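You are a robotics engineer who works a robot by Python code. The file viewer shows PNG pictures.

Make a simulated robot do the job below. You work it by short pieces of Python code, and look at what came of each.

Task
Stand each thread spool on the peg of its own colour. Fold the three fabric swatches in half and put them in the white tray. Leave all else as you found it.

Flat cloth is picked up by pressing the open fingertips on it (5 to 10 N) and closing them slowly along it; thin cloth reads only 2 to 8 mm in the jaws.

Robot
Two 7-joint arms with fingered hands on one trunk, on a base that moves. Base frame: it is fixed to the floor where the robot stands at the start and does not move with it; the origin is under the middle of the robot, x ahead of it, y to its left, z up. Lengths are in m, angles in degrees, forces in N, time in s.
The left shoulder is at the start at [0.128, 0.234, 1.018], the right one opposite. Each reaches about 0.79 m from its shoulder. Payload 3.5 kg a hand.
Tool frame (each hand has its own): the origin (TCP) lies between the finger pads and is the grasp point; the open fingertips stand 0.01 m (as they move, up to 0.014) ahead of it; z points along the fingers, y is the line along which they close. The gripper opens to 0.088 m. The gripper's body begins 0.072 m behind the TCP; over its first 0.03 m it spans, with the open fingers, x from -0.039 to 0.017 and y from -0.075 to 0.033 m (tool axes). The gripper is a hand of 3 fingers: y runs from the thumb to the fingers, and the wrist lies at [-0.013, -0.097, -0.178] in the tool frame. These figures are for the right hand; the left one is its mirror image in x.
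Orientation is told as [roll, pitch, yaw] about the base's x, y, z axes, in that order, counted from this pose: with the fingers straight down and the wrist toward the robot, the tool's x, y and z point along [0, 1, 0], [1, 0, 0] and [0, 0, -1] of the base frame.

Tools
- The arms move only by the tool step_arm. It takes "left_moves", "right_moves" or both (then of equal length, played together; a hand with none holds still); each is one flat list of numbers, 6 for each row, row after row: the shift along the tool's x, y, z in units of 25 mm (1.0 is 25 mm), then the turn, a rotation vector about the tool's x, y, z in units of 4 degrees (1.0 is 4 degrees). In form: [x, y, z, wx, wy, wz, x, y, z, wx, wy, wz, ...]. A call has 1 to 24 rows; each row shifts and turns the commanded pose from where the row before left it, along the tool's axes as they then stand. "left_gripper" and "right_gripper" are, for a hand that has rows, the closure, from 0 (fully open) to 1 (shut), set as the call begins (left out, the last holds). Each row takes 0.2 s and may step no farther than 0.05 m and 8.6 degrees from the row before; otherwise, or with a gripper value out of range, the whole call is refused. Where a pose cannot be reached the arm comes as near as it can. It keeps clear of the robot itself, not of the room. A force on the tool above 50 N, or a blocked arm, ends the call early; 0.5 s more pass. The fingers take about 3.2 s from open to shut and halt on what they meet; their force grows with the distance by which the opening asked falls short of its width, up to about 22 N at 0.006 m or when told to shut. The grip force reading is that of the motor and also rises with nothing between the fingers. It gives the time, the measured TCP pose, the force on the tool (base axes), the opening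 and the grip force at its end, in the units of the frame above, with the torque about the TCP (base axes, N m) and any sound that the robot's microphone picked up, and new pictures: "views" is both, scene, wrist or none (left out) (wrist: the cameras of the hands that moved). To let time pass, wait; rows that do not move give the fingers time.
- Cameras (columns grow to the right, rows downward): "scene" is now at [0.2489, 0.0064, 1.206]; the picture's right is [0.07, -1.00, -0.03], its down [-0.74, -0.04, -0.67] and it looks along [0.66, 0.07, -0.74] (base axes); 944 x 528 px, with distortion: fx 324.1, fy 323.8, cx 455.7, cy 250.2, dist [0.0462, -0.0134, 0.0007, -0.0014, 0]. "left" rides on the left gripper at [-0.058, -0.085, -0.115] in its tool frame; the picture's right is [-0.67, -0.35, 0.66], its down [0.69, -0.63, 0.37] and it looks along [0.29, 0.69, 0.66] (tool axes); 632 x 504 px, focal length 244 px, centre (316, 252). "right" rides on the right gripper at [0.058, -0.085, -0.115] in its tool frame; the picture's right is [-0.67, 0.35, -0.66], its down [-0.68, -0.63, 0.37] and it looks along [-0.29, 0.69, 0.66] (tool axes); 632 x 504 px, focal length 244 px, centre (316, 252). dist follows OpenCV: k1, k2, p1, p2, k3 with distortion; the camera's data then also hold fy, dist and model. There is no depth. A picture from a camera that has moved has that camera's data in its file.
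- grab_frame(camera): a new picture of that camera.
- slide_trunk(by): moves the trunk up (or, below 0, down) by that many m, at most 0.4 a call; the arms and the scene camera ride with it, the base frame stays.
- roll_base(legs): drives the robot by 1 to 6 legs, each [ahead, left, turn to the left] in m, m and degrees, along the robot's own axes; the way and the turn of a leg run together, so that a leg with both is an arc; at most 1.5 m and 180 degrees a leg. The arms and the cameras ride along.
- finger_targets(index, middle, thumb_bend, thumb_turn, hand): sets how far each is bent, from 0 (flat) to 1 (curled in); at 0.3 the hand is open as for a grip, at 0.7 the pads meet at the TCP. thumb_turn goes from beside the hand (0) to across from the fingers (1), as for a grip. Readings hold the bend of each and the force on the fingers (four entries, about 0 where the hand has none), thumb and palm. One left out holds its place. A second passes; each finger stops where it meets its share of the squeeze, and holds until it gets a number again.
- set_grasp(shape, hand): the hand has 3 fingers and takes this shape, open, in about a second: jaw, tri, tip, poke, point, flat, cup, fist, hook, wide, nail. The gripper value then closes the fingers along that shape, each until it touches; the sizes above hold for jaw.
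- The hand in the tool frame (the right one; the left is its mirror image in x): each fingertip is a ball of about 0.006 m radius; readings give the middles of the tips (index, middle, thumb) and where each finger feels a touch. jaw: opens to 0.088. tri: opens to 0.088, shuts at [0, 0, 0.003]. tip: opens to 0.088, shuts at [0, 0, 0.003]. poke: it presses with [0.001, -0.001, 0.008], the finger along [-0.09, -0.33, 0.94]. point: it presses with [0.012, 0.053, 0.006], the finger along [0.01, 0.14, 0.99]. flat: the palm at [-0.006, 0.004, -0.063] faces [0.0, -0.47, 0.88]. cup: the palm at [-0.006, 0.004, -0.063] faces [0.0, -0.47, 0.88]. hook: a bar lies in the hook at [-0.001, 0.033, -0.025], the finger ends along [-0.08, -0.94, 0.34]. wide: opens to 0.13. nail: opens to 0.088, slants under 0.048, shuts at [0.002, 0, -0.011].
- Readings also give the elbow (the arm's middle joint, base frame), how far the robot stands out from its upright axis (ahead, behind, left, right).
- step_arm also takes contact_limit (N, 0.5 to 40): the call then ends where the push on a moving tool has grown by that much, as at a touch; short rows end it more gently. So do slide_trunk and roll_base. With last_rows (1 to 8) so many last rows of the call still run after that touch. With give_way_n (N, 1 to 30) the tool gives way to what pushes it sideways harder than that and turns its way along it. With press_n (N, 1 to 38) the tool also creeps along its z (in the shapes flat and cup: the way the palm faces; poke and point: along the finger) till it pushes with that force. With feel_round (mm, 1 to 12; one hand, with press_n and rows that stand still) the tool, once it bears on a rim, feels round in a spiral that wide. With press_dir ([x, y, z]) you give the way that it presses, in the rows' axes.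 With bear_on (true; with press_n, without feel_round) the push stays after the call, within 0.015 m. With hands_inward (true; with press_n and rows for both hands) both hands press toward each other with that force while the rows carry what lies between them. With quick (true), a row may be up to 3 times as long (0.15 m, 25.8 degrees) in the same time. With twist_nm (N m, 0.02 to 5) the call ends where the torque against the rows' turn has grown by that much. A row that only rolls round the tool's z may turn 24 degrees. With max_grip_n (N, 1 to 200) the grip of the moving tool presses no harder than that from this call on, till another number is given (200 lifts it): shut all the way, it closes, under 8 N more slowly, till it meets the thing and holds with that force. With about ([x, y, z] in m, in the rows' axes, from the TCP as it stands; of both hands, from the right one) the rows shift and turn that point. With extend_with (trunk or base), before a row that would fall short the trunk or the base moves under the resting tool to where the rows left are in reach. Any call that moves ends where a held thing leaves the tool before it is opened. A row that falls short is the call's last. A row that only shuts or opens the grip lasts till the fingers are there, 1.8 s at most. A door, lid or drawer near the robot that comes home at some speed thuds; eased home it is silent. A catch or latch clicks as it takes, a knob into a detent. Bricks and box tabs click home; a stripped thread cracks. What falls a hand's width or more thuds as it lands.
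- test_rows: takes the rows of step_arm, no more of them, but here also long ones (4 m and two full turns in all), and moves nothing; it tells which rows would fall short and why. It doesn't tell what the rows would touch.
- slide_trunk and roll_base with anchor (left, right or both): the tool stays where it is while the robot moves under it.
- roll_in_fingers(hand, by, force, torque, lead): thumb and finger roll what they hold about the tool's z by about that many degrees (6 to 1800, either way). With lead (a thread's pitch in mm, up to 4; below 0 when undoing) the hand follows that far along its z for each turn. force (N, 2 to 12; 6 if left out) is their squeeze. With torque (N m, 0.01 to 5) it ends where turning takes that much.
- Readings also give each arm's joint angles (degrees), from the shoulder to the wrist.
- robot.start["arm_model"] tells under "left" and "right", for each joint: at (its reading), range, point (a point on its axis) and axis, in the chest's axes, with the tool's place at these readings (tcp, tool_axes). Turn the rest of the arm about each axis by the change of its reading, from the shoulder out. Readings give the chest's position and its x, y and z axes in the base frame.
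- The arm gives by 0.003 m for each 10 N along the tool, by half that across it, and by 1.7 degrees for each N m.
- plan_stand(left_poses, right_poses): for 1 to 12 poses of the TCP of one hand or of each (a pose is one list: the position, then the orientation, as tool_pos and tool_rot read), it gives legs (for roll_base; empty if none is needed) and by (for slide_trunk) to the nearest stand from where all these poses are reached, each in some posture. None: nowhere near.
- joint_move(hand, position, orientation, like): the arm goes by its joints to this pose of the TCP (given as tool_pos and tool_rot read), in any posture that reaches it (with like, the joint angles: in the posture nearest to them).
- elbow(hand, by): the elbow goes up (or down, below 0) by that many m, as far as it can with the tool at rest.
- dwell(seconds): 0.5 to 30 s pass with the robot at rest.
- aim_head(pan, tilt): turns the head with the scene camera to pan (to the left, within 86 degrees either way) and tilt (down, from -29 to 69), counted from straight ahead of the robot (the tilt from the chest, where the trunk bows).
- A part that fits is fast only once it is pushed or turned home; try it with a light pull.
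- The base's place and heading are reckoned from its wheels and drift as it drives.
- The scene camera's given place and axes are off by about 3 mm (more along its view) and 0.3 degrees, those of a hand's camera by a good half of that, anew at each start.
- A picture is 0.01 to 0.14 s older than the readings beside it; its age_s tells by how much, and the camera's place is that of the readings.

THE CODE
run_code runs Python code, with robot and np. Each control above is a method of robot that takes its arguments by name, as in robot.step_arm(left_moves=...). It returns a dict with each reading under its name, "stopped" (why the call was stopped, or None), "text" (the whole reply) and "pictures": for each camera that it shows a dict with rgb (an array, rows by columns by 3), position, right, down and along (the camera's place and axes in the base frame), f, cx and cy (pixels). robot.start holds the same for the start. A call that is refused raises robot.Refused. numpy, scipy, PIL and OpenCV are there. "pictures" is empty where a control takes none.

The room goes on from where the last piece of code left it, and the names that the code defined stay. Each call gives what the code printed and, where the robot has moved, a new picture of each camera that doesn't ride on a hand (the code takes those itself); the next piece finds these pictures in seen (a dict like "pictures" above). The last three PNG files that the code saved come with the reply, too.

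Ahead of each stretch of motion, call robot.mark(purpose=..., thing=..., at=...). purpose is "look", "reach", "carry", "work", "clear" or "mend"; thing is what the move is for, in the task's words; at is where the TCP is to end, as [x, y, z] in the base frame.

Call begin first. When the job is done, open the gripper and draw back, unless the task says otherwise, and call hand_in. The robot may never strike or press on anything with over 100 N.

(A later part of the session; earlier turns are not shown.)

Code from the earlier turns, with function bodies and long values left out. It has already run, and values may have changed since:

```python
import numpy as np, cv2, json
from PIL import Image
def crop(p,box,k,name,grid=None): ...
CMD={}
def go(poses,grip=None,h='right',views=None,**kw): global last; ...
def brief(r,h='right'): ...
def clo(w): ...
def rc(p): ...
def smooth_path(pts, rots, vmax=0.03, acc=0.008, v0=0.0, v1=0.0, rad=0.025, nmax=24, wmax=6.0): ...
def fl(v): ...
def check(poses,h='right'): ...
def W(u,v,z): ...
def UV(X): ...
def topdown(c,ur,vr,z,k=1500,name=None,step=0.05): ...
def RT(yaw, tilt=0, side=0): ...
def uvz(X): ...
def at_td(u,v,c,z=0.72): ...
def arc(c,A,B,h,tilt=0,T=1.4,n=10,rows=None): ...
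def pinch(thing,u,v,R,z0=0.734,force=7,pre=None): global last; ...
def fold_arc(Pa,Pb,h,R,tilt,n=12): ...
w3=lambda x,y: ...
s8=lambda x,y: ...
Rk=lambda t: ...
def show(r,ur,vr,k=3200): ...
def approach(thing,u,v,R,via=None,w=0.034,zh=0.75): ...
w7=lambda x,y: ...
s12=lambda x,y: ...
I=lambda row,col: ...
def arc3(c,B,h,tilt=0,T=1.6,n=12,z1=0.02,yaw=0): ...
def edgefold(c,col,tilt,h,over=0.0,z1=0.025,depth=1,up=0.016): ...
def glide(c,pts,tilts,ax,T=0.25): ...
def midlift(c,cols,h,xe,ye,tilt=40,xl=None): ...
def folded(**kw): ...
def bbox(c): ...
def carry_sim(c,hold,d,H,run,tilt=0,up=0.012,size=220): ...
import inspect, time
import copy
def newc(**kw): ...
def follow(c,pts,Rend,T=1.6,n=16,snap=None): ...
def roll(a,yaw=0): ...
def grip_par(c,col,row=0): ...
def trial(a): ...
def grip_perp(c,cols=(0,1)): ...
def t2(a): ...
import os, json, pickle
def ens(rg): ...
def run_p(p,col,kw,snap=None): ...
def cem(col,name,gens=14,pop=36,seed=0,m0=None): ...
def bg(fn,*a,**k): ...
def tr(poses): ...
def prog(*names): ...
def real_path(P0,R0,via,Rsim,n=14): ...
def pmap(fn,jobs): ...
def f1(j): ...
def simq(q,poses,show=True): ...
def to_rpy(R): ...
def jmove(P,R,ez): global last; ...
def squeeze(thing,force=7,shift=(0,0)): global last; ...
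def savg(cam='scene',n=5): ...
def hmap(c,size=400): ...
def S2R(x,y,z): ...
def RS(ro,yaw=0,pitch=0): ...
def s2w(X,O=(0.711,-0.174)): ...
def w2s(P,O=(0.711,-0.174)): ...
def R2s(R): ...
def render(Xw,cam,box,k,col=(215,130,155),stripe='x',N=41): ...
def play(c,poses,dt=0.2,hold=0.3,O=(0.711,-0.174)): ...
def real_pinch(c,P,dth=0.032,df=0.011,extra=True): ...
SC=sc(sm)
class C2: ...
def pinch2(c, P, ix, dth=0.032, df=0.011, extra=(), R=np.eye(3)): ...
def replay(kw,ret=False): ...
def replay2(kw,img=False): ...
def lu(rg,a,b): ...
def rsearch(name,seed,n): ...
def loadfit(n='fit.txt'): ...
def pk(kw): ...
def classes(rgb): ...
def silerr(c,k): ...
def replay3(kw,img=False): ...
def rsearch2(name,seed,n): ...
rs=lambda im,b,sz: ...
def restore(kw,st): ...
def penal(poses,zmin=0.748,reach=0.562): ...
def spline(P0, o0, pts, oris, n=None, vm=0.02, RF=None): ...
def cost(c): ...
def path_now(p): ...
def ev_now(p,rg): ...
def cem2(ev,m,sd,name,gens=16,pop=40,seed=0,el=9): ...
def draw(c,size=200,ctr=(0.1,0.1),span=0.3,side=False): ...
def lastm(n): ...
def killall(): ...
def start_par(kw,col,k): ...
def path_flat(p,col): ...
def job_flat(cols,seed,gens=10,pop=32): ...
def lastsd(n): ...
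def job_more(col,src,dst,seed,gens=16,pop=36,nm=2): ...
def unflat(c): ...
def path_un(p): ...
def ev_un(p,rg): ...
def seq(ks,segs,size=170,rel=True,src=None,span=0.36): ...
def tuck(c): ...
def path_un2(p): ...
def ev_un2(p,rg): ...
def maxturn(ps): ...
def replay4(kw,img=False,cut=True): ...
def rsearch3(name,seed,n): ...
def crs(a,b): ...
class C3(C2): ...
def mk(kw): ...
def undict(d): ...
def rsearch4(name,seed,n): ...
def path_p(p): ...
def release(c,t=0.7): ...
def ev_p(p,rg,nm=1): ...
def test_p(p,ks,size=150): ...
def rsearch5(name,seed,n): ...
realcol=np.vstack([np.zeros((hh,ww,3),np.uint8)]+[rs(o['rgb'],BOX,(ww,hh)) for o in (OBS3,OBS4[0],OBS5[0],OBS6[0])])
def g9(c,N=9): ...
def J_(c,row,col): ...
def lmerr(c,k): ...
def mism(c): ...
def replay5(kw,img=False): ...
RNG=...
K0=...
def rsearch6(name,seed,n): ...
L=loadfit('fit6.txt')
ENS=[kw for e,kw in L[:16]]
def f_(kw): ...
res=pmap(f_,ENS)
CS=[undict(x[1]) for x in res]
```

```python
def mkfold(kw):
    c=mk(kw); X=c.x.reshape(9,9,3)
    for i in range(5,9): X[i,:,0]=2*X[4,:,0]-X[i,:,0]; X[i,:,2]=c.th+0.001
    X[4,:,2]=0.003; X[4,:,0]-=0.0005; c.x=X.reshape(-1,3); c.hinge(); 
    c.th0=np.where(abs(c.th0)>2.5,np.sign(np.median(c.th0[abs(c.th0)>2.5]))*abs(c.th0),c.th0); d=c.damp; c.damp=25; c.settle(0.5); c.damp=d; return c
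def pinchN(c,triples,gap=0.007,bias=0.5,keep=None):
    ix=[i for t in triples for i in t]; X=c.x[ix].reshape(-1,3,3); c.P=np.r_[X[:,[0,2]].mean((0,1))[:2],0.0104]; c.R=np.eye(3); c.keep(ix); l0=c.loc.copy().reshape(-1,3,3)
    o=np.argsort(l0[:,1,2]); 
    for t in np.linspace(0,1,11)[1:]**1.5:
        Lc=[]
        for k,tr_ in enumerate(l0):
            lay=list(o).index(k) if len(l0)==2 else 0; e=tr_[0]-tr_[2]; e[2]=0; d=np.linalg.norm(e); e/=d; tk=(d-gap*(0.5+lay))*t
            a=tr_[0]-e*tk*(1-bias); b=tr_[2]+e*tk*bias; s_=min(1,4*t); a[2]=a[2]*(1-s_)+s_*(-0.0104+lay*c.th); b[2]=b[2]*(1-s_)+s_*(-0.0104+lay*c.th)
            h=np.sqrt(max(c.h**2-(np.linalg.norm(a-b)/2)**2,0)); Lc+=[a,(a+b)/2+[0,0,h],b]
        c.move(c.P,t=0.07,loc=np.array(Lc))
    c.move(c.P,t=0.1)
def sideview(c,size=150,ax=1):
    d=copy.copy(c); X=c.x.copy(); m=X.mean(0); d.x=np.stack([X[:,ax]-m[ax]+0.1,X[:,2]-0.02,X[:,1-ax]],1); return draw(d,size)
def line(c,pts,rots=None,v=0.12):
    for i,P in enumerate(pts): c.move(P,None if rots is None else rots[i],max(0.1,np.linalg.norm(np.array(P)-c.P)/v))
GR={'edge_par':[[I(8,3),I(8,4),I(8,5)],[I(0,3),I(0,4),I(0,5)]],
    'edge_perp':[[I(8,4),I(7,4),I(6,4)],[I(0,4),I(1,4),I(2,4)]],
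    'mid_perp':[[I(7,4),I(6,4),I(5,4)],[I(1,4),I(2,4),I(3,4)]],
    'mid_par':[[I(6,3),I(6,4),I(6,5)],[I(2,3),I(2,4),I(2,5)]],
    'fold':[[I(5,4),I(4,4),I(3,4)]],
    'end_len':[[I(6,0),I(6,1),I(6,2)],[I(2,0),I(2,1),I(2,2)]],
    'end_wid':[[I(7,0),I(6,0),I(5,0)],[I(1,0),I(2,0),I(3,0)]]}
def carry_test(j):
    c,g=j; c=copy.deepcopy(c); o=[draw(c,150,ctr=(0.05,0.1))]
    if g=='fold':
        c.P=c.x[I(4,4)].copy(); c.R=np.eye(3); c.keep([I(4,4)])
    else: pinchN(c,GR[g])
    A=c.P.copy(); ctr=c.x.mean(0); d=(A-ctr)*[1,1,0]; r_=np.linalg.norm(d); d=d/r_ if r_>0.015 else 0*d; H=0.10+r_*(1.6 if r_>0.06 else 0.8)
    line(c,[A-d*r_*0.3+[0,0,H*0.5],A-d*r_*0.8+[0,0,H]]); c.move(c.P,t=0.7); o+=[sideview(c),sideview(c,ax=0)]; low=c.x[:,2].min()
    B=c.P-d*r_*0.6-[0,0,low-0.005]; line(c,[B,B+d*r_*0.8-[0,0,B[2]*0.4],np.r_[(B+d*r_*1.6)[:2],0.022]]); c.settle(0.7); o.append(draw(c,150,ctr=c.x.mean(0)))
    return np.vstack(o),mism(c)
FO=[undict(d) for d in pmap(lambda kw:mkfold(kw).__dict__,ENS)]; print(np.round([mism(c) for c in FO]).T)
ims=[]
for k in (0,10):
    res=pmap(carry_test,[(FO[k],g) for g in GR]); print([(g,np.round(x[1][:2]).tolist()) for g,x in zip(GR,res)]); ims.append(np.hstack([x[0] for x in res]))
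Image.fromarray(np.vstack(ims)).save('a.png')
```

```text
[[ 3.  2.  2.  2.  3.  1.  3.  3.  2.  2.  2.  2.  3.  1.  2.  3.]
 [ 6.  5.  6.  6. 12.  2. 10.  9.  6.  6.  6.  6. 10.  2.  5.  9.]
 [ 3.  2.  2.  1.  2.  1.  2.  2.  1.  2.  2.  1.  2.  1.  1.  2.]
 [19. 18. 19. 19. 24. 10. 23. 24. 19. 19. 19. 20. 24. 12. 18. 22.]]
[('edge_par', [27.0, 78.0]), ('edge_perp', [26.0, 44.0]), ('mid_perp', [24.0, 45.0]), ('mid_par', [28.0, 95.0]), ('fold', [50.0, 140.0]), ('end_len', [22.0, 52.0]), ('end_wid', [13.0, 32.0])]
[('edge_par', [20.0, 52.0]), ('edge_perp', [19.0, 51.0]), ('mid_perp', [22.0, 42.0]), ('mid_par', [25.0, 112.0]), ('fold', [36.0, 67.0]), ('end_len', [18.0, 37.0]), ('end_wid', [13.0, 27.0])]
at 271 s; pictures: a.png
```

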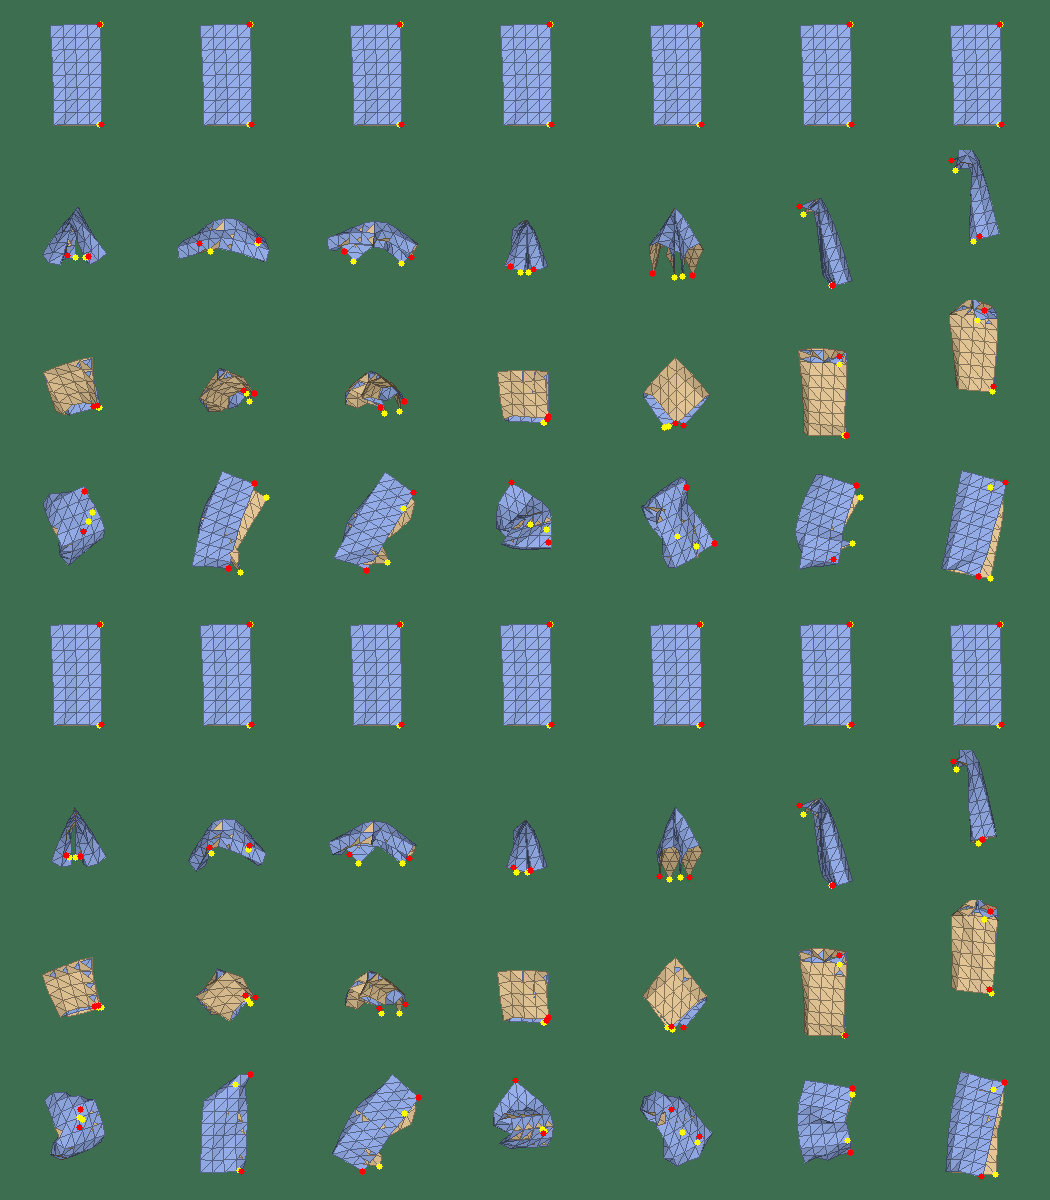

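```python
def rel_(k): c=copy.deepcopy(CS[k]); c.settle(1.0); return c.__dict__
RL=[undict(d) for d in pmap(rel_,[0,5,10,13,15,6])]
def carry2(j):
    c,g=j; c=copy.deepcopy(c); o=[draw(c,150,ctr=c.x.mean(0))]; pinchN(c,GR[g]); o.append(draw(c,150,ctr=c.x.mean(0)))
    A=c.P.copy(); d=np.array([0,1.,0])
    line(c,[A+[0,-0.02,0.1],A+[0,-0.12,0.23]]); c.move(c.P,t=0.8); o+=[sideview(c),sideview(c,ax=0)]; low=c.x[:,2].min()
    B=c.P-[0,0,low-0.005]; line(c,[B,B+d*0.07-[0,0,0.03],B+d*0.15-[0,0,0.11],np.r_[(B+d*0.2)[:2],0.022]]); c.settle(0.7); o.append(draw(c,150,ctr=c.x.mean(0)))
    return np.vstack(o),mism(c)
res=pmap(carry2,[(c,g) for c in RL[:5] for g in ('end_wid','end_len')]); print([np.round(x[1][:2]).tolist() for x in res])
Image.fromarray(np.hstack([x[0] for x in res])).save('a.png')
```

```text
[[23.0, 81.0], [12.0, 38.0], [14.0, 34.0], [7.0, 17.0], [25.0, 37.0], [20.0, 25.0], [24.0, 32.0], [21.0, 35.0], [15.0, 36.0], [15.0, 27.0]]
at 271 s; pictures: a.png
```

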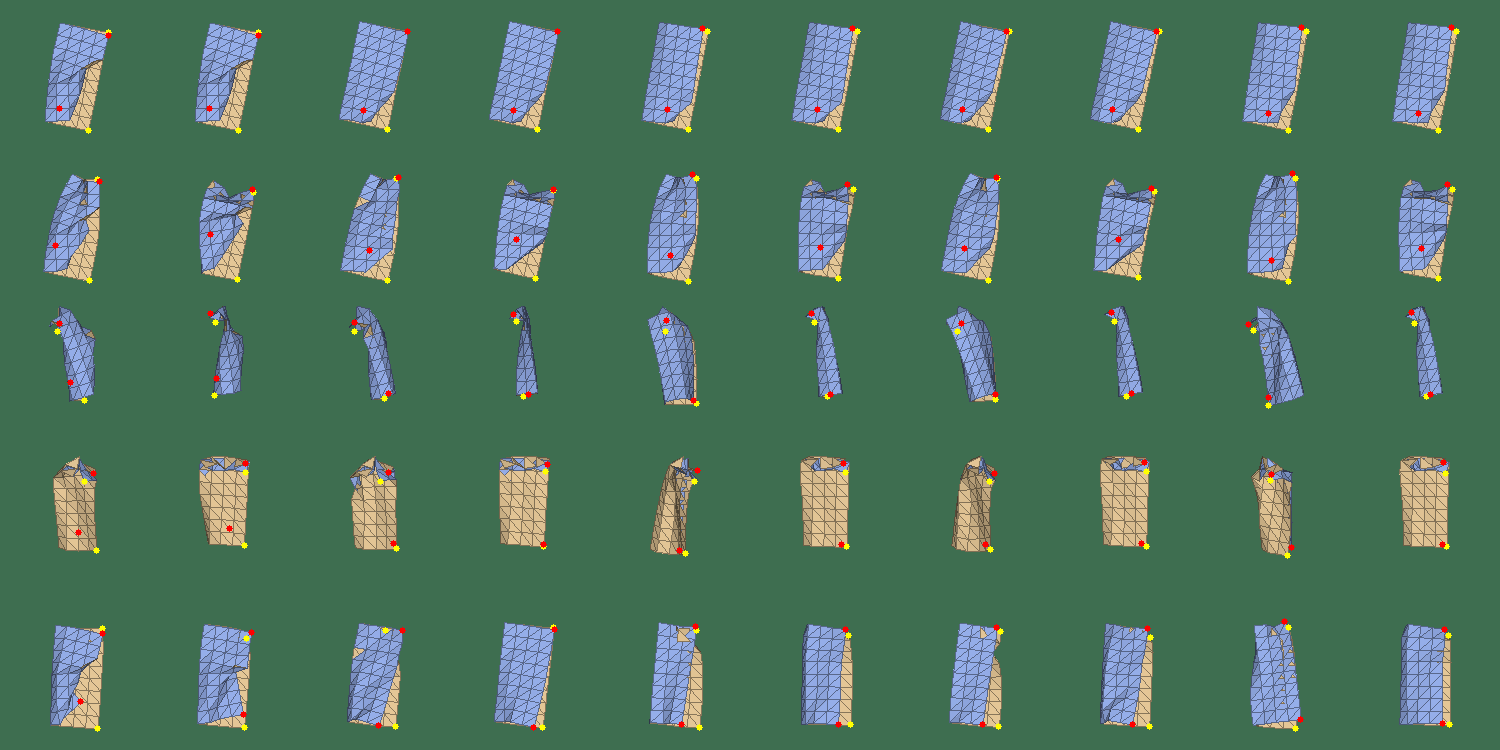

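```python
p0,Ra=CMD['right']; P1=W(0.865,-0.165,0.80)
ps=[(p0,Ra)]*3+smooth_path([p0,W(0.857,-0.178,0.778),P1],[(0,Ra),(0.15,Ra),(1,RT(-8,0,8))],vmax=0.02,acc=0.006,rad=0.02)
mg,er,E,Q,t=check(ps); print(len(ps),maxturn(ps),mg,er,t,uvz(E[-1]))
robot.mark(purpose='clear',thing='pink fabric swatch',at=fl(P1))
r=go(ps,grip=clo(0.04),views='both'); brief(r)
sm=savg(); OBS7=(sm,r['pictures']['right']); crop(sm,(440,205,560,305),9,'b.png',25); crop(r['pictures']['right'],(50,200,420,504),3.3,'a.png',25)
topdown(rc(r['pictures']['right']),(0.68,0.95),(-0.22,0.05),0.725,3200,'c.png',step=0.025)
```

```text
21 5.522913253867467 38.16169099787304 1.8085133396083063e-07 every row is in reach [ 0.502  -0.3148  0.9766]
t 276.4 stop None pos [0.8789, -0.0564, 0.7988] [8.0, -0.1, -0.7] err [ 0.1 -0.4 -1.2] F [-0.3, 0.2, -1.3] w 0.0408 gf 0.1 [0.0, 0.1, 0.0, 0.1, 0.0, 0.1] 
   q [-27.5, 73.8, 46.7, 81.4, 80.9, -68.3, 65.9] elb [0.536, -0.25, 0.974] tips [[0.0049, 0.0261, 0.0031], [-0.0091, 0.0258, 0.0027], [0.0004, -0.0266, 0.0027]]
at 276 s; pictures: scene, b.png, a.png, c.png
```

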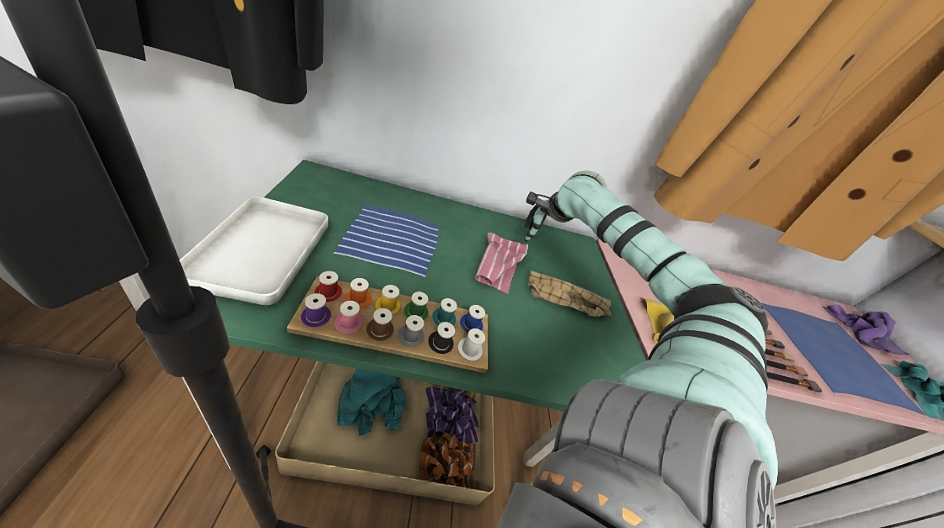

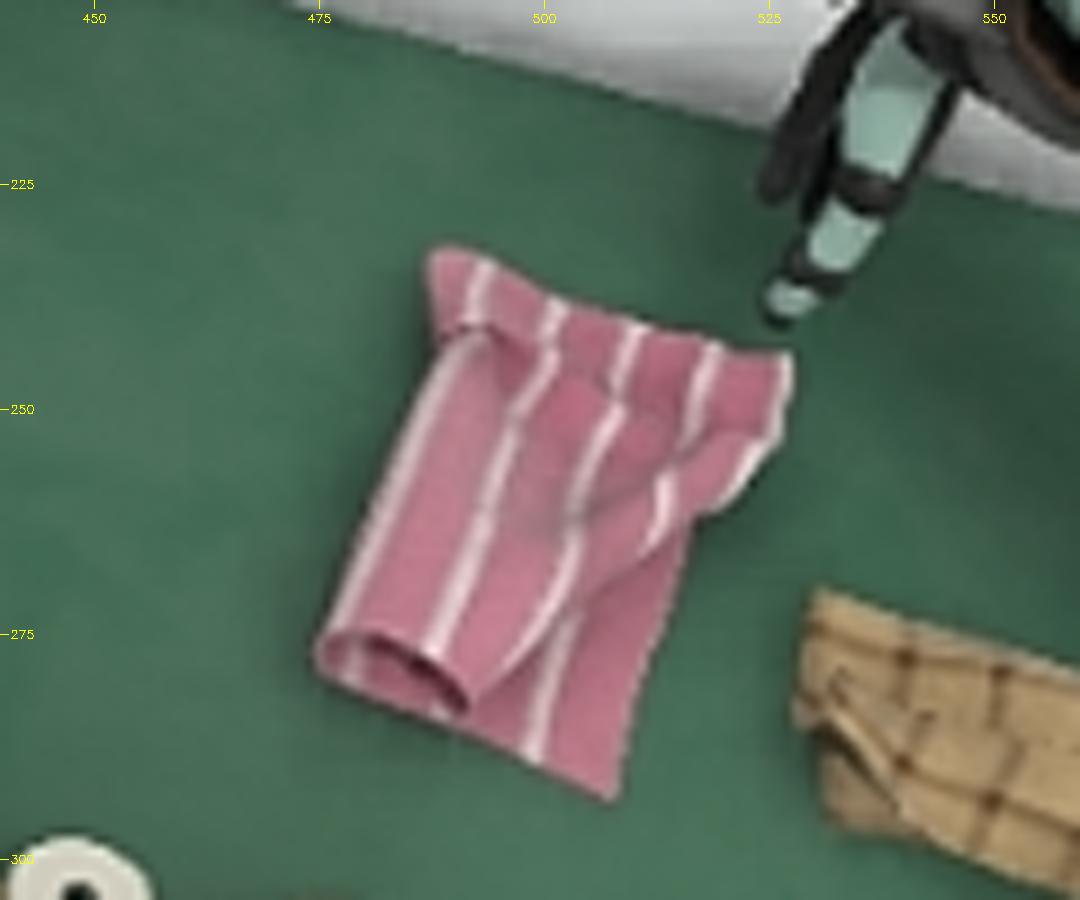

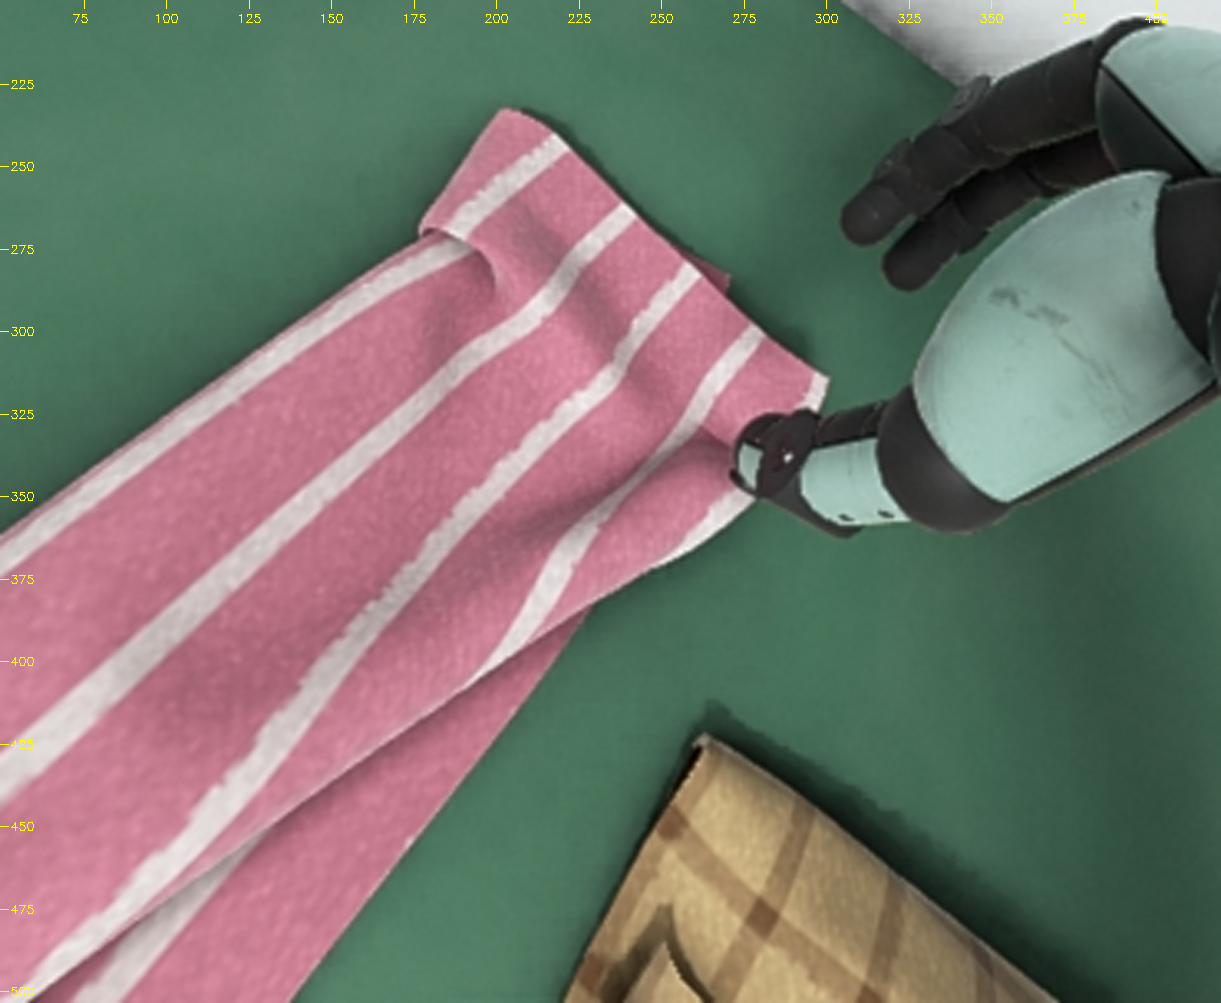

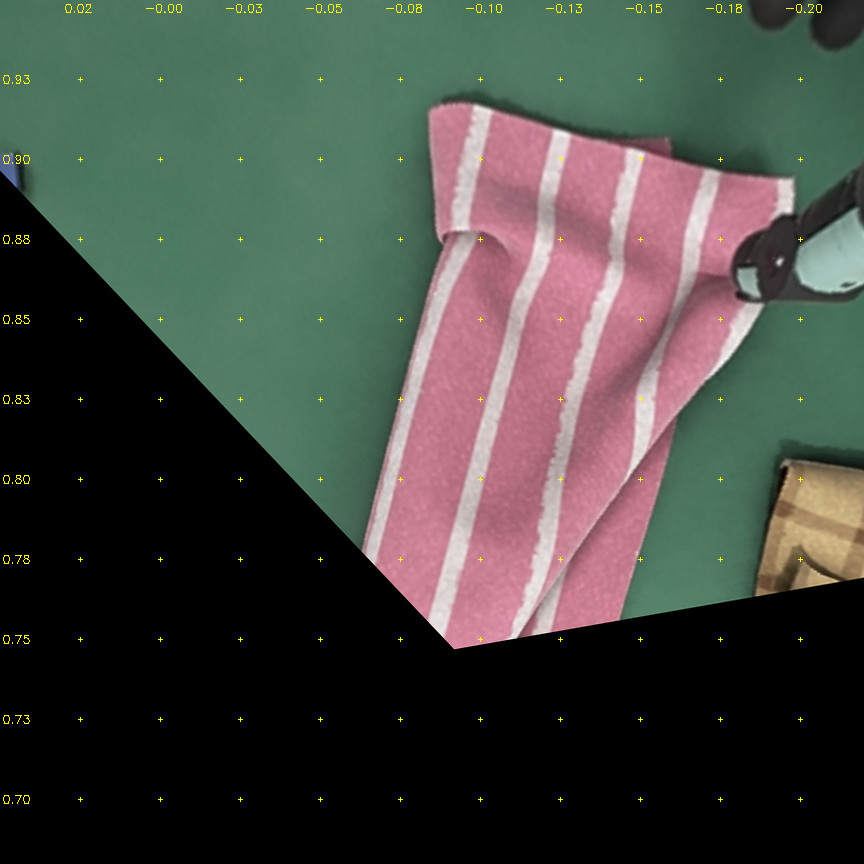

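```python
def build(kw,f0=(4.72,4.65),tuck=True,seed=0):
    # state with the fold f0 (rows from the moving edge, at near and far end) and the near corner rolled under
    c=mk(kw); O_=np.array([0.712,-0.135]); ey_=np.array([0.990,-0.14]); ex_=np.array([0.14,0.990]); X=np.zeros((9,9,3)); rr_=0.008
    for i in range(9):
        for j in range(9):
            x,y,z=i*0.025,j*0.025,0.0
            if tuck:
                n_=np.array([0.135,-0.052]); n_/=np.linalg.norm(n_); d=(x-0.2)*n_[0]+(y-0.140)*n_[1]; r2=0.0045
                if d>0:
                    a=min(d/r2,np.pi); e=r2*np.sin(a)-max(0,d-np.pi*r2)-d; x+=e*n_[0]; y+=e*n_[1]; z=r2*(1-np.cos(a))
            xf=0.2-0.025*(f0[0]+(f0[1]-f0[0])*j/8)-np.pi*rr_/2; d=x-xf
            if d>0: a=min(d/rr_,np.pi); x=xf+(rr_-z)*np.sin(a)-max(0,d-np.pi*rr_); z=rr_-(rr_-z)*np.cos(a)
            q=O_+x*ex_+y*ey_; X[i,j]=[q[1]+0.174,q[0]-0.711,z]
    c.x=X.reshape(-1,3); c.hinge(); c.th0=np.where(c.th0*np.sign(np.median(c.th0[abs(c.th0)>1]))<-2.3,c.th0+2*np.pi*np.sign(np.median(c.th0[abs(c.th0)>1])),c.th0)
    K=c.K.copy(); d=c.damp; c.damp=60
    for f in (0.01,0.05,0.3,1): c.K=K*f; c.settle(0.06)
    c.damp=d; c.settle(0.4); return c
BS=[undict(d) for d in pmap(lambda kw:build(kw).__dict__,ENS[:12])]
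ims=[np.vstack([render(s2w(c.x),SC,(455,215,545,305),2.2),draw(c,198)]) for c in BS[:6]]
Image.fromarray(np.hstack(ims+[np.vstack([rs(OBS7[0]['rgb'],(455,215,545,305),(198,198)),np.zeros((198,198,3),np.uint8)])])).save('a.png'); print(np.round([mism(c) for c in BS]).T)
```

```text
[[31. 32. 32. 32. 31. 33. 32. 31. 32. 32. 32. 32.]
 [60. 43. 43. 54. 57. 56. 53. 59. 52. 55. 53. 52.]
 [32. 29. 29. 31. 31. 32. 31. 32. 31. 32. 31. 31.]
 [29. 31. 31. 29. 29. 29. 29. 29. 28. 28. 28. 28.]]
at 276 s; pictures: a.png
```

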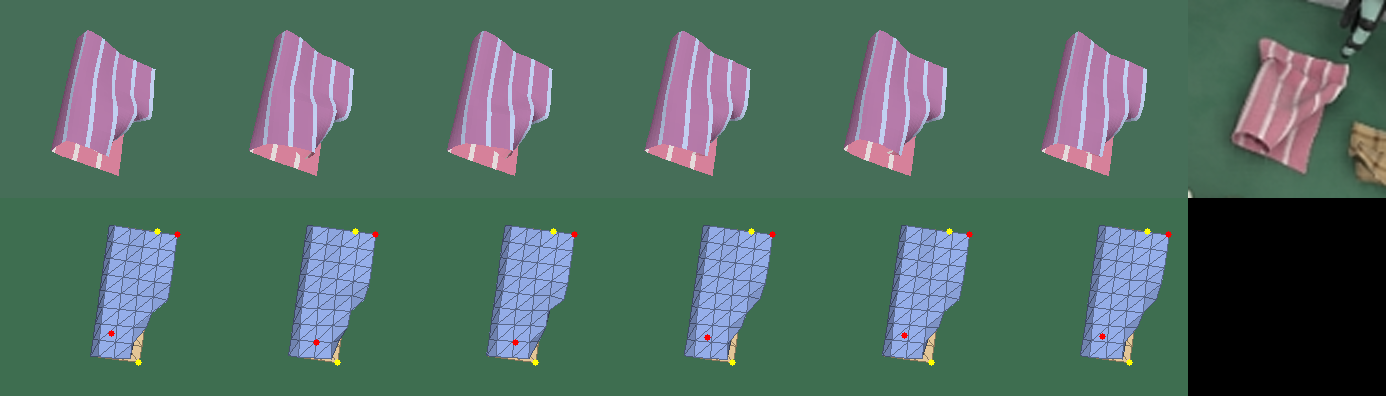

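```python
def build2(kw):
    c=mk(kw); O_=np.array([0.712,-0.135]); ey_=np.array([0.990,-0.14]); ex_=np.array([0.14,0.990]); X=np.zeros((9,9,3)); rr_=0.007
    for i in range(9):
        for j in range(9):
            x,y,z=i*0.025,j*0.025,0.0; n_=np.array([0.15,-0.068]); n_/=np.linalg.norm(n_); d=(x-0.2)*n_[0]+(y-0.155)*n_[1]; r2=0.0035
            if d>0: a=min(d/r2,np.pi); e=r2*np.sin(a)-max(0,d-np.pi*r2)-d; x+=e*n_[0]; y+=e*n_[1]; z=r2*(1-np.cos(a))
            xf=0.2-0.025*4.68-np.pi*rr_/2; d=x-xf
            if d>0: a=min(d/rr_,np.pi); x=xf+(rr_-z*0.9)*np.sin(a)-max(0,d-np.pi*rr_); z=rr_-(rr_-z*0.9)*np.cos(a)
            q=O_+x*ex_+y*ey_; X[i,j]=[q[1]+0.174,q[0]-0.711,z]
    c.x=X.reshape(-1,3); c.hinge(); sg=np.sign(np.median(c.th0[abs(c.th0)>1])); c.th0=np.where(c.th0*sg<-2.3,c.th0+2*np.pi*sg,c.th0)
    K=c.K.copy(); d=c.damp; c.damp=80
    for f in (0.01,0.05,0.3,1): c.K=K*f; c.settle(0.08)
    c.damp=d; c.settle(0.4); return c
BS=[undict(d) for d in pmap(lambda kw:build2(kw).__dict__,ENS[:12])]
ims=[np.vstack([render(s2w(c.x),SC,(455,215,545,305),2.2),draw(c,198)]) for c in BS[:12:2]]
Image.fromarray(np.hstack(ims+[np.vstack([rs(OBS7[0]['rgb'],(455,215,545,305),(198,198)),np.zeros((198,198,3),np.uint8)])])).save('a.png'); print(np.round([mism(c) for c in BS]).T)
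def gripA(c):
    c=copy.deepcopy(c); ix=[I(0,0),I(0,1),I(0,2)]; P=np.r_[c.x[ix].mean(0)[:2]+[0.011,-0.004],0.0104]; pinchN(c,[ix],bias=0.6,gap=0.014); c.P=P; c.keep(ix+[I(1,1)]); return c
def gripC(c):
    c=copy.deepcopy(c); ix=[I(2,8),I(2,7)]; c.P=c.x[ix].mean(0); c.R=np.eye(3); c.keep(ix); return c
def job_fix(gf,name,m,seed):
    S0=[gf(c) for c in BS]
    def ev(p,rg):
        c=copy.deepcopy(S0[rg.integers(len(S0))]); P0=s2w(c.P)
        ps=spline(P0,(0,0,0),s2w(c.P+np.reshape(p[:9],(3,3))),{1:p[9:12],2:p[12:15]},n=11); pe=max(penal(ps),0.728-min(P[2] for P,_ in ps))
        if pe>0.02: return 200+pe*1000
        play(c,ps,dt=0.18,hold=0.2); c.settle(0.6); return cost(c)+2000*pe
    cem2(ev,m,[0.025,0.02,0.018, 0.025,0.02,0.018, 0.012,0.012,0.008, 20,20,12,15,15,10],name,gens=10,pop=30,seed=seed,el=8)
pids=[bg(job_fix,gripA,'xA.txt',[0.025,0,0.04, 0.055,0,0.05, 0.035,0.0,0.015, -10,0,0,0,0,0],1),bg(job_fix,gripC,'xC.txt',[0.0,0,0.035, -0.02,0,0.04, 0.0,0,0.008, 10,0,0,10,0,0],2)]
time.sleep(240); prog('xA.txt','xC.txt')
```

```text
[[35. 35. 36. 35. 34. 36. 34. 34. 34. 35. 35. 35.]
 [85. 86. 85. 85. 84. 86. 85. 84. 86. 83. 84. 84.]
 [42. 42. 42. 41. 40. 42. 41. 40. 42. 41. 41. 41.]
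 [30. 30. 31. 31. 31. 30. 30. 31. 30. 30. 30. 30.]]
xA.txt [(0, 54, 44), (1, 52, 38), (2, 49, 39), (3, 43, 38), (4, 41, 34), (5, 40, 35)]
    [0.05, -0.0059, 0.0318, 0.0956, 0.0018, 0.0413, 0.0316, -0.0227, 0.0144, 3.3091, 9.0294, 3.8607, -4.2722, 4.3273, 0.3951] 
    [0.0207, 0.0151, 0.0126, 0.0129, 0.0112, 0.0182, 0.0062, 0.0062, 0.0048, 7.8729, 16.1225, 8.8601, 6.612, 11.2315, 11.1435]
xC.txt [(0, 51, 41), (1, 48, 37), (2, 48, 39), (3, 50, 41), (4, 46, 40), (5, 42, 32)]
    [0.0273, -0.0137, 0.046, -0.0233, 0.0193, 0.0451, 0.0137, 0.0012, 0.0106, 0.2295, -3.8643, -3.3206, 6.7917, -14.0038, -4.397] 
    [0.0233, 0.0116, 0.0124, 0.013, 0.022, 0.0166, 0.0132, 0.0079, 0.005, 10.4198, 22.4979, 10.9436, 9.755, 12.6472, 4.7084]
at 276 s; pictures: a.png
```

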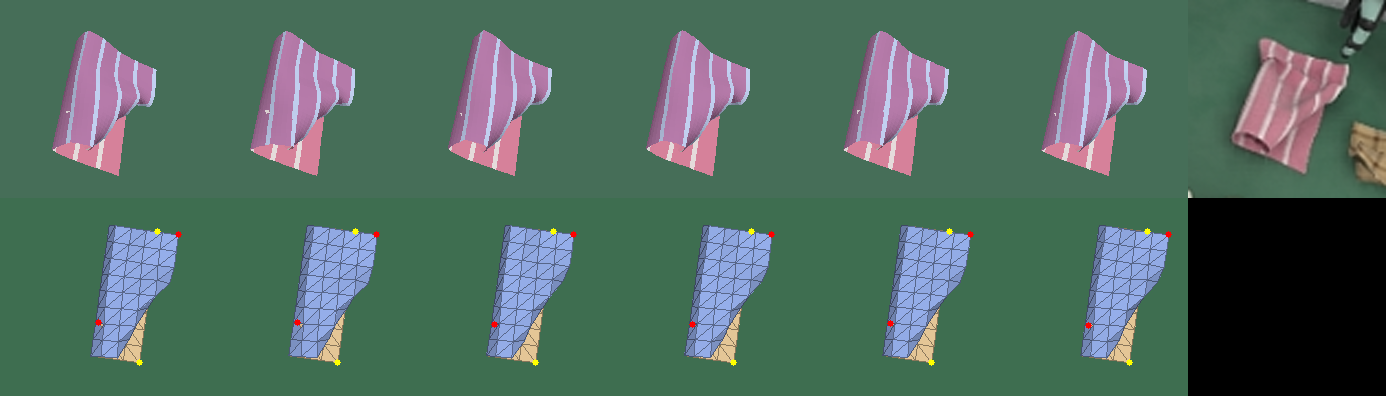

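```python
time.sleep(200); prog('xA.txt','xC.txt'); killall(); rows=[]
for gf,n in ((gripA,'xA.txt'),(gripC,'xC.txt')):
    p=np.array(lastm(n))
    def one(k):
        c=gf(BS[k]); ps=spline(s2w(c.P),(0,0,0),s2w(c.P+np.reshape(p[:9],(3,3))),{1:p[9:12],2:p[12:15]},n=11); o=[]
        play(c,ps[:6],hold=0); o.append(draw(c,170)); play(c,ps[6:],hold=0.3); c.settle(0.7); o.append(draw(c,170)); return np.vstack(o),mism(c)
    res=pmap(one,list(range(8))); print(n,np.round([x[1] for x in res]).T); rows.append(np.hstack([x[0] for x in res]))
Image.fromarray(np.vstack(rows)).save('a.png')
```

```text
xA.txt [(0, 54, 44), (1, 52, 38), (2, 49, 39), (3, 43, 38), (4, 41, 34), (5, 40, 35), (6, 39, 34), (7, 38, 34), (8, 38, 32), (9, 38, 32)]
    [0.0612, -0.0009, 0.0246, 0.091, -0.0085, 0.0381, 0.0299, -0.0226, 0.0136, 3.8418, 9.5581, 4.5458, -6.1455, 9.7396, 7.7222] 
    [0.0242, 0.0138, 0.0091, 0.0086, 0.0109, 0.0116, 0.0044, 0.004, 0.0045, 4.617, 13.7067, 5.7933, 6.1424, 8.0528, 8.968]
xC.txt [(0, 51, 41), (1, 48, 37), (2, 48, 39), (3, 50, 41), (4, 46, 40), (5, 42, 32), (6, 39, 27), (7, 44, 34), (8, 42, 33), (9, 37, 27)]
    [0.0562, -0.0122, 0.0571, -0.0211, 0.0503, 0.0491, 0.0212, -0.0039, 0.0098, 0.2361, -0.6427, -5.3841, 9.4075, -20.5685, -3.6203] 
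    [0.0225, 0.011, 0.0111, 0.0129, 0.0144, 0.0137, 0.0087, 0.0056, 0.0032, 8.1884, 18.6369, 7.5822, 9.533, 8.1416, 2.8965]
xA.txt [[ 17.  18.  18.  17.  17.  14.  15.  17.]
 [108. 107. 108. 105.  97. 101.  98.  98.]
 [ 37.  35.  39.  36.  36.  34.  34.  37.]
 [ 29.  31.  29.  31.  33.  29.  33.  33.]]
xC.txt [[ 27.  34.  57.  30.  12.  21.  12.  20.]
 [ 47. 109.  90.  77.  72.  83.  79.  83.]
 [ 29.  54.  72.  34.  15.  33.  17.  30.]
 [ 61.  31.  31.  53.  45.  47.  42.  37.]]
at 276 s; pictures: a.png
```

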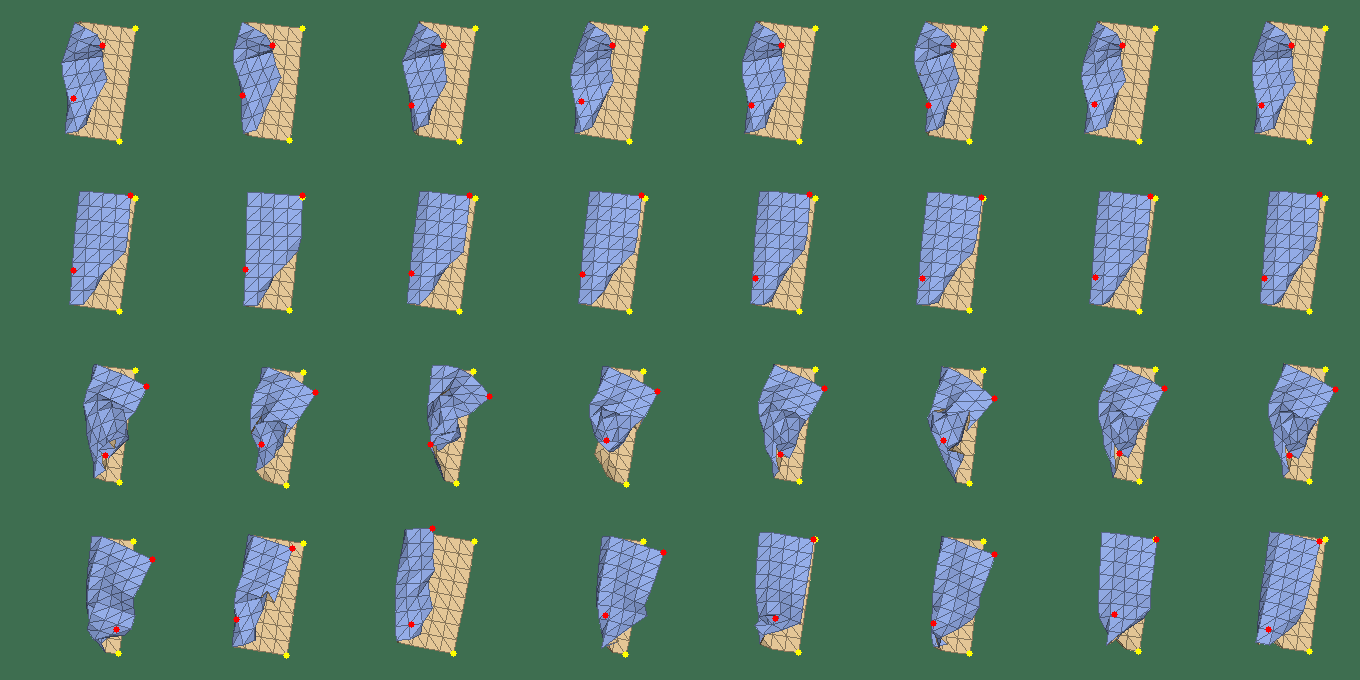

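```python
killall()
ENS2=ENS[:12]+[kw for e,kw in loadfit('fit5.txt')[:4]]
def start_T(kw,k):
    c=mk(kw); ix=[I(0,8),I(0,7),I(0,6)]; do=(0.028,0.02)[k%2]
    pinch2(c,[0.189,0.030,0.0104],ix,df=do,dth=0.043-do); c.P=c.P+[0,0,kw['dz']]; c.keep(ix+([I(1,7)] if k%4 else [])); return c
ST=[undict(d) for d in pmap(lambda a:start_T(*a).__dict__,[(kw,k) for k,kw in enumerate(ENS2)])]
def path_T(p,O=(0.711,-0.174),n=12): return spline(s2w(np.array([0.189,0.030,0.0104]),O),(0,0,0),s2w(np.reshape(p[:12],(4,3)),O),{1:p[12:15],3:p[15:18]},n=n)
def ev_T(p,rg,nm=1):
    ps=path_T(p); pe=penal(ps,zmin=0.785); out=[]
    if pe>0.02: return 200+pe*1000
    for k in rg.choice(len(ST),nm,replace=False):
        c=copy.deepcopy(ST[k]); play(c,ps,dt=0.2,hold=0.3); c.settle(0.7); out.append(cost(c))
    return np.mean(out)+pe*2000
sd_=[0.012,0.015,0.014, 0.015,0.022,0.016, 0.015,0.02,0.014, 0.014,0.018,0.009, 14,15,8,12,15,8]
mA=[0.1655,0.028,0.05, 0.12,0.045,0.07, 0.053,0.06,0.06, 0.028,0.04,0.04, 30,8,-5, 48,15,-5]
mB=[0.17,0.05,0.055, 0.11,0.075,0.06, 0.05,0.07,0.048, 0.028,0.05,0.038, 28,-10,0, 50,0,-5]
pids=[bg(cem2,ev_T,mA,sd_,'tA.txt',gens=12,pop=36,seed=21,el=10),bg(cem2,ev_T,mB,sd_,'tB.txt',gens=12,pop=36,seed=22,el=10)]
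time.sleep(270); prog('tA.txt','tB.txt')
```

```text
tA.txt [(0, 56, 23), (1, 48, 23), (2, 42, 20), (3, 44, 16), (4, 30, 17), (5, 27, 16)]
    [0.1746, 0.02, 0.0523, 0.1285, 0.0518, 0.0744, 0.0616, 0.0692, 0.0626, 0.0372, 0.0318, 0.0408, 18.5278, 14.6182, -8.3181, 36.7467, 32.0121, -3.6431] 
    [0.009, 0.0129, 0.0135, 0.0117, 0.0125, 0.0129, 0.0146, 0.0129, 0.0068, 0.0076, 0.0101, 0.0057, 15.6947, 13.0532, 6.2897, 7.9122, 10.1473, 6.8406]
tB.txt [(0, 64, 31), (1, 57, 27), (2, 46, 26), (3, 51, 27), (4, 40, 19), (5, 39, 20)]
    [0.1634, 0.0654, 0.0543, 0.1097, 0.0857, 0.0506, 0.052, 0.0924, 0.0537, 0.0236, 0.0415, 0.0472, 23.2044, -5.2135, 0.5894, 38.9104, 14.8501, -8.3987] 
    [0.0075, 0.0102, 0.0074, 0.011, 0.0154, 0.0109, 0.0112, 0.0164, 0.0095, 0.0136, 0.0109, 0.0079, 8.7234, 9.7184, 5.32, 7.9668, 6.9788, 7.0343]
at 276 s; pictures: none, as the robot has not moved
```

```python
time.sleep(290); prog('tA.txt','tB.txt')
```

```text
tA.txt [(0, 56, 23), (1, 48, 23), (2, 42, 20), (3, 44, 16), (4, 30, 17), (5, 27, 16), (6, 29, 17), (7, 28, 16), (8, 28, 12), (9, 27, 17), (10, 25, 12), (11, 28, 16)]
    [0.1733, 0.0191, 0.0473, 0.123, 0.0547, 0.0736, 0.0618, 0.0847, 0.0657, 0.0317, 0.0319, 0.0412, 15.5552, 19.7283, -7.692, 33.4267, 33.5701, -3.1167] 
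    [0.0125, 0.0082, 0.0095, 0.0102, 0.013, 0.0081, 0.0152, 0.0149, 0.0074, 0.0051, 0.0066, 0.0047, 17.2373, 13.9285, 7.1188, 6.1153, 8.0702, 5.6648]
tB.txt [(0, 64, 31), (1, 57, 27), (2, 46, 26), (3, 51, 27), (4, 40, 19), (5, 39, 20), (6, 43, 23), (7, 33, 15), (8, 27, 17), (9, 32, 16), (10, 28, 16), (11, 25, 14)]
    [0.164, 0.0621, 0.0506, 0.1112, 0.0892, 0.0474, 0.0547, 0.0991, 0.055, 0.0286, 0.0412, 0.049, 21.5824, -4.1822, -1.8982, 40.3846, 26.8271, -14.7447] 
    [0.0084, 0.0048, 0.0053, 0.0076, 0.0205, 0.0079, 0.0114, 0.0114, 0.0086, 0.0097, 0.008, 0.0066, 5.5117, 6.6071, 4.2578, 6.3768, 4.9337, 4.5221]
at 276 s; pictures: none, as the robot has not moved
```

```python
time.sleep(120); prog('tA.txt','tB.txt'); killall()
def test_T(p,ks,size=150,dt=0.2):
    ps=path_T(np.array(p))
    def one(k):
        c=copy.deepcopy(ST[k]); play(c,ps[:6],dt=dt,hold=0); a0=draw(c,size); play(c,ps[6:],dt=dt,hold=0.5); a=draw(c,size); c.settle(0.9); return np.vstack([a0,a,draw(c,size)]),mism(c)
    res=pmap(one,list(ks)); return [a for a,_ in res],np.array([m for _,m in res])
ims=[]; ta,tb=np.array(lastm('tA.txt')),np.array(lastm('tB.txt'))
for nm,p in (('A',ta),('B',tb)):
    a,m=test_T(p,range(16)); print(nm,m[:,0].round(),m[:,1].round()); ims.append(np.hstack(a[::2]+a[-1:]))
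Image.fromarray(np.vstack(ims)).save('a.png')
```

```text
tA.txt [(0, 56, 23), (1, 48, 23), (2, 42, 20), (3, 44, 16), (4, 30, 17), (5, 27, 16), (6, 29, 17), (7, 28, 16), (8, 28, 12), (9, 27, 17), (10, 25, 12), (11, 28, 16)]
    [0.1733, 0.0191, 0.0473, 0.123, 0.0547, 0.0736, 0.0618, 0.0847, 0.0657, 0.0317, 0.0319, 0.0412, 15.5552, 19.7283, -7.692, 33.4267, 33.5701, -3.1167] 
    [0.0125, 0.0082, 0.0095, 0.0102, 0.013, 0.0081, 0.0152, 0.0149, 0.0074, 0.0051, 0.0066, 0.0047, 17.2373, 13.9285, 7.1188, 6.1153, 8.0702, 5.6648]
tB.txt [(0, 64, 31), (1, 57, 27), (2, 46, 26), (3, 51, 27), (4, 40, 19), (5, 39, 20), (6, 43, 23), (7, 33, 15), (8, 27, 17), (9, 32, 16), (10, 28, 16), (11, 25, 14)]
    [0.164, 0.0621, 0.0506, 0.1112, 0.0892, 0.0474, 0.0547, 0.0991, 0.055, 0.0286, 0.0412, 0.049, 21.5824, -4.1822, -1.8982, 40.3846, 26.8271, -14.7447] 
    [0.0084, 0.0048, 0.0053, 0.0076, 0.0205, 0.0079, 0.0114, 0.0114, 0.0086, 0.0097, 0.008, 0.0066, 5.5117, 6.6071, 4.2578, 6.3768, 4.9337, 4.5221]
A [21. 17. 18. 18. 30. 25. 19. 11. 25. 42. 16. 28. 21. 21. 25. 19.] [25. 24. 29. 24. 40. 39. 40. 18. 33. 82. 28. 48. 35. 28. 29. 27.]
B [ 5.  9.  8.  7. 14. 12. 21. 10.  9.  9. 11.  7. 26. 42. 28. 23.] [ 8. 14. 12. 12. 27. 21. 43. 17. 16. 15. 18. 12. 35. 50. 50. 28.]
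at 276 s; pictures: a.png
```

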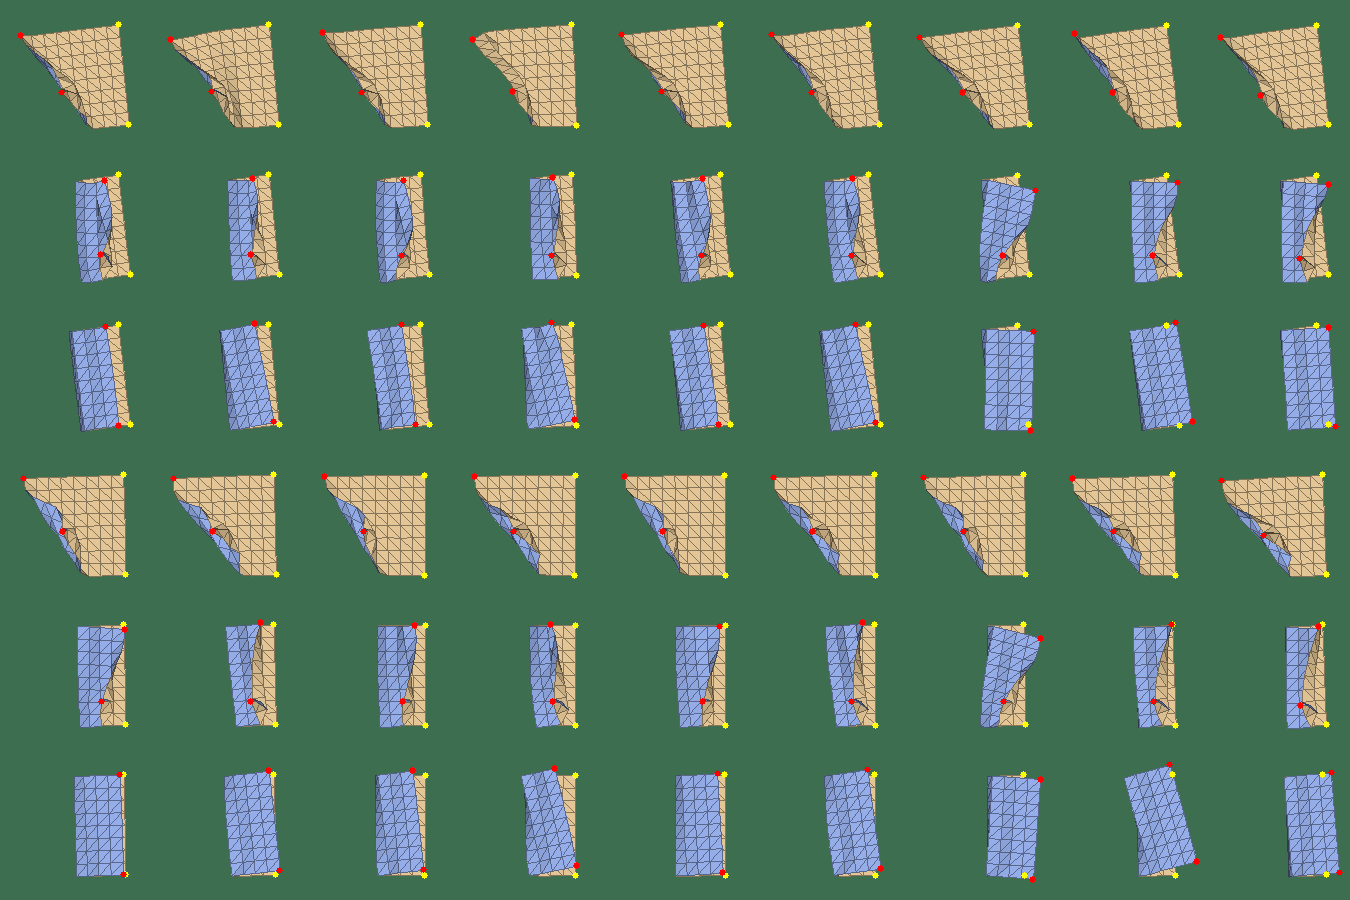

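```python
def start_T(kw,k):
    c=mk(kw); ix=[I(0,8),I(0,7),I(0,6)]; do=(0.033,0.028)[k%2]
    pinch2(c,[0.189,0.031,0.0104],ix,df=do,dth=0.043-do); c.P=c.P+[0,0,kw['dz']]; c.keep(ix+([I(1,7)] if k%4 else [])); return c
ST=[undict(d) for d in pmap(lambda a:start_T(*a).__dict__,[(kw,k) for k,kw in enumerate(ENS2)])]
OB=(0.711,0.052)
def path_T(p,O=OB,n=12): return spline(s2w(np.array([0.189,0.031,0.0104]),O),(0,0,0),s2w(np.reshape(p[:12],(4,3)),O),{1:p[12:15],3:p[15:18]},n=n)
def ev_T(p,rg,nm=2):
    ps=path_T(p); pe=penal(ps,zmin=0.79); out=[]
    if pe>0.02: return 200+pe*1000
    for k in rg.choice(len(ST),nm,replace=False):
        c=copy.deepcopy(ST[k]); play(c,ps,dt=0.2,hold=0.3,O=OB); c.settle(0.7); out.append(cost(c))
    return np.mean(out)+pe*2000
sd2=np.array(lastsd('tB.txt'))*1.1
pids=[bg(cem2,ev_T,tb,sd2,'tC.txt',gens=6,pop=32,seed=23,el=10),bg(cem2,ev_T,tb,sd2,'tD.txt',gens=6,pop=32,seed=24,el=10)]
time.sleep(280); prog('tC.txt','tD.txt')
```

```text
tC.txt [(0, 28, 20), (1, 25, 17), (2, 27, 15)]
    [0.166, 0.061, 0.0454, 0.1093, 0.0928, 0.0492, 0.0612, 0.0968, 0.0622, 0.0349, 0.0382, 0.0471, 24.8789, -7.7223, -4.4154, 40.7812, 27.6874, -16.0436] 
    [0.0069, 0.0047, 0.0054, 0.0081, 0.0237, 0.0085, 0.0114, 0.0107, 0.0085, 0.0077, 0.0061, 0.0081, 7.3466, 6.391, 3.994, 5.6442, 5.792, 6.0175]
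tD.txt [(0, 26, 15), (1, 29, 18), (2, 20, 13)]
    [0.1616, 0.0617, 0.048, 0.1112, 0.0939, 0.0478, 0.0562, 0.1058, 0.0613, 0.0321, 0.0374, 0.0476, 24.892, -4.1689, -5.5005, 38.7153, 31.5749, -15.2181] 
    [0.0088, 0.0051, 0.005, 0.0078, 0.0269, 0.0097, 0.0131, 0.011, 0.0087, 0.0093, 0.0066, 0.0063, 6.7481, 5.7555, 4.3923, 5.8766, 5.0376, 4.786]
at 276 s; pictures: none, as the robot has not moved
```

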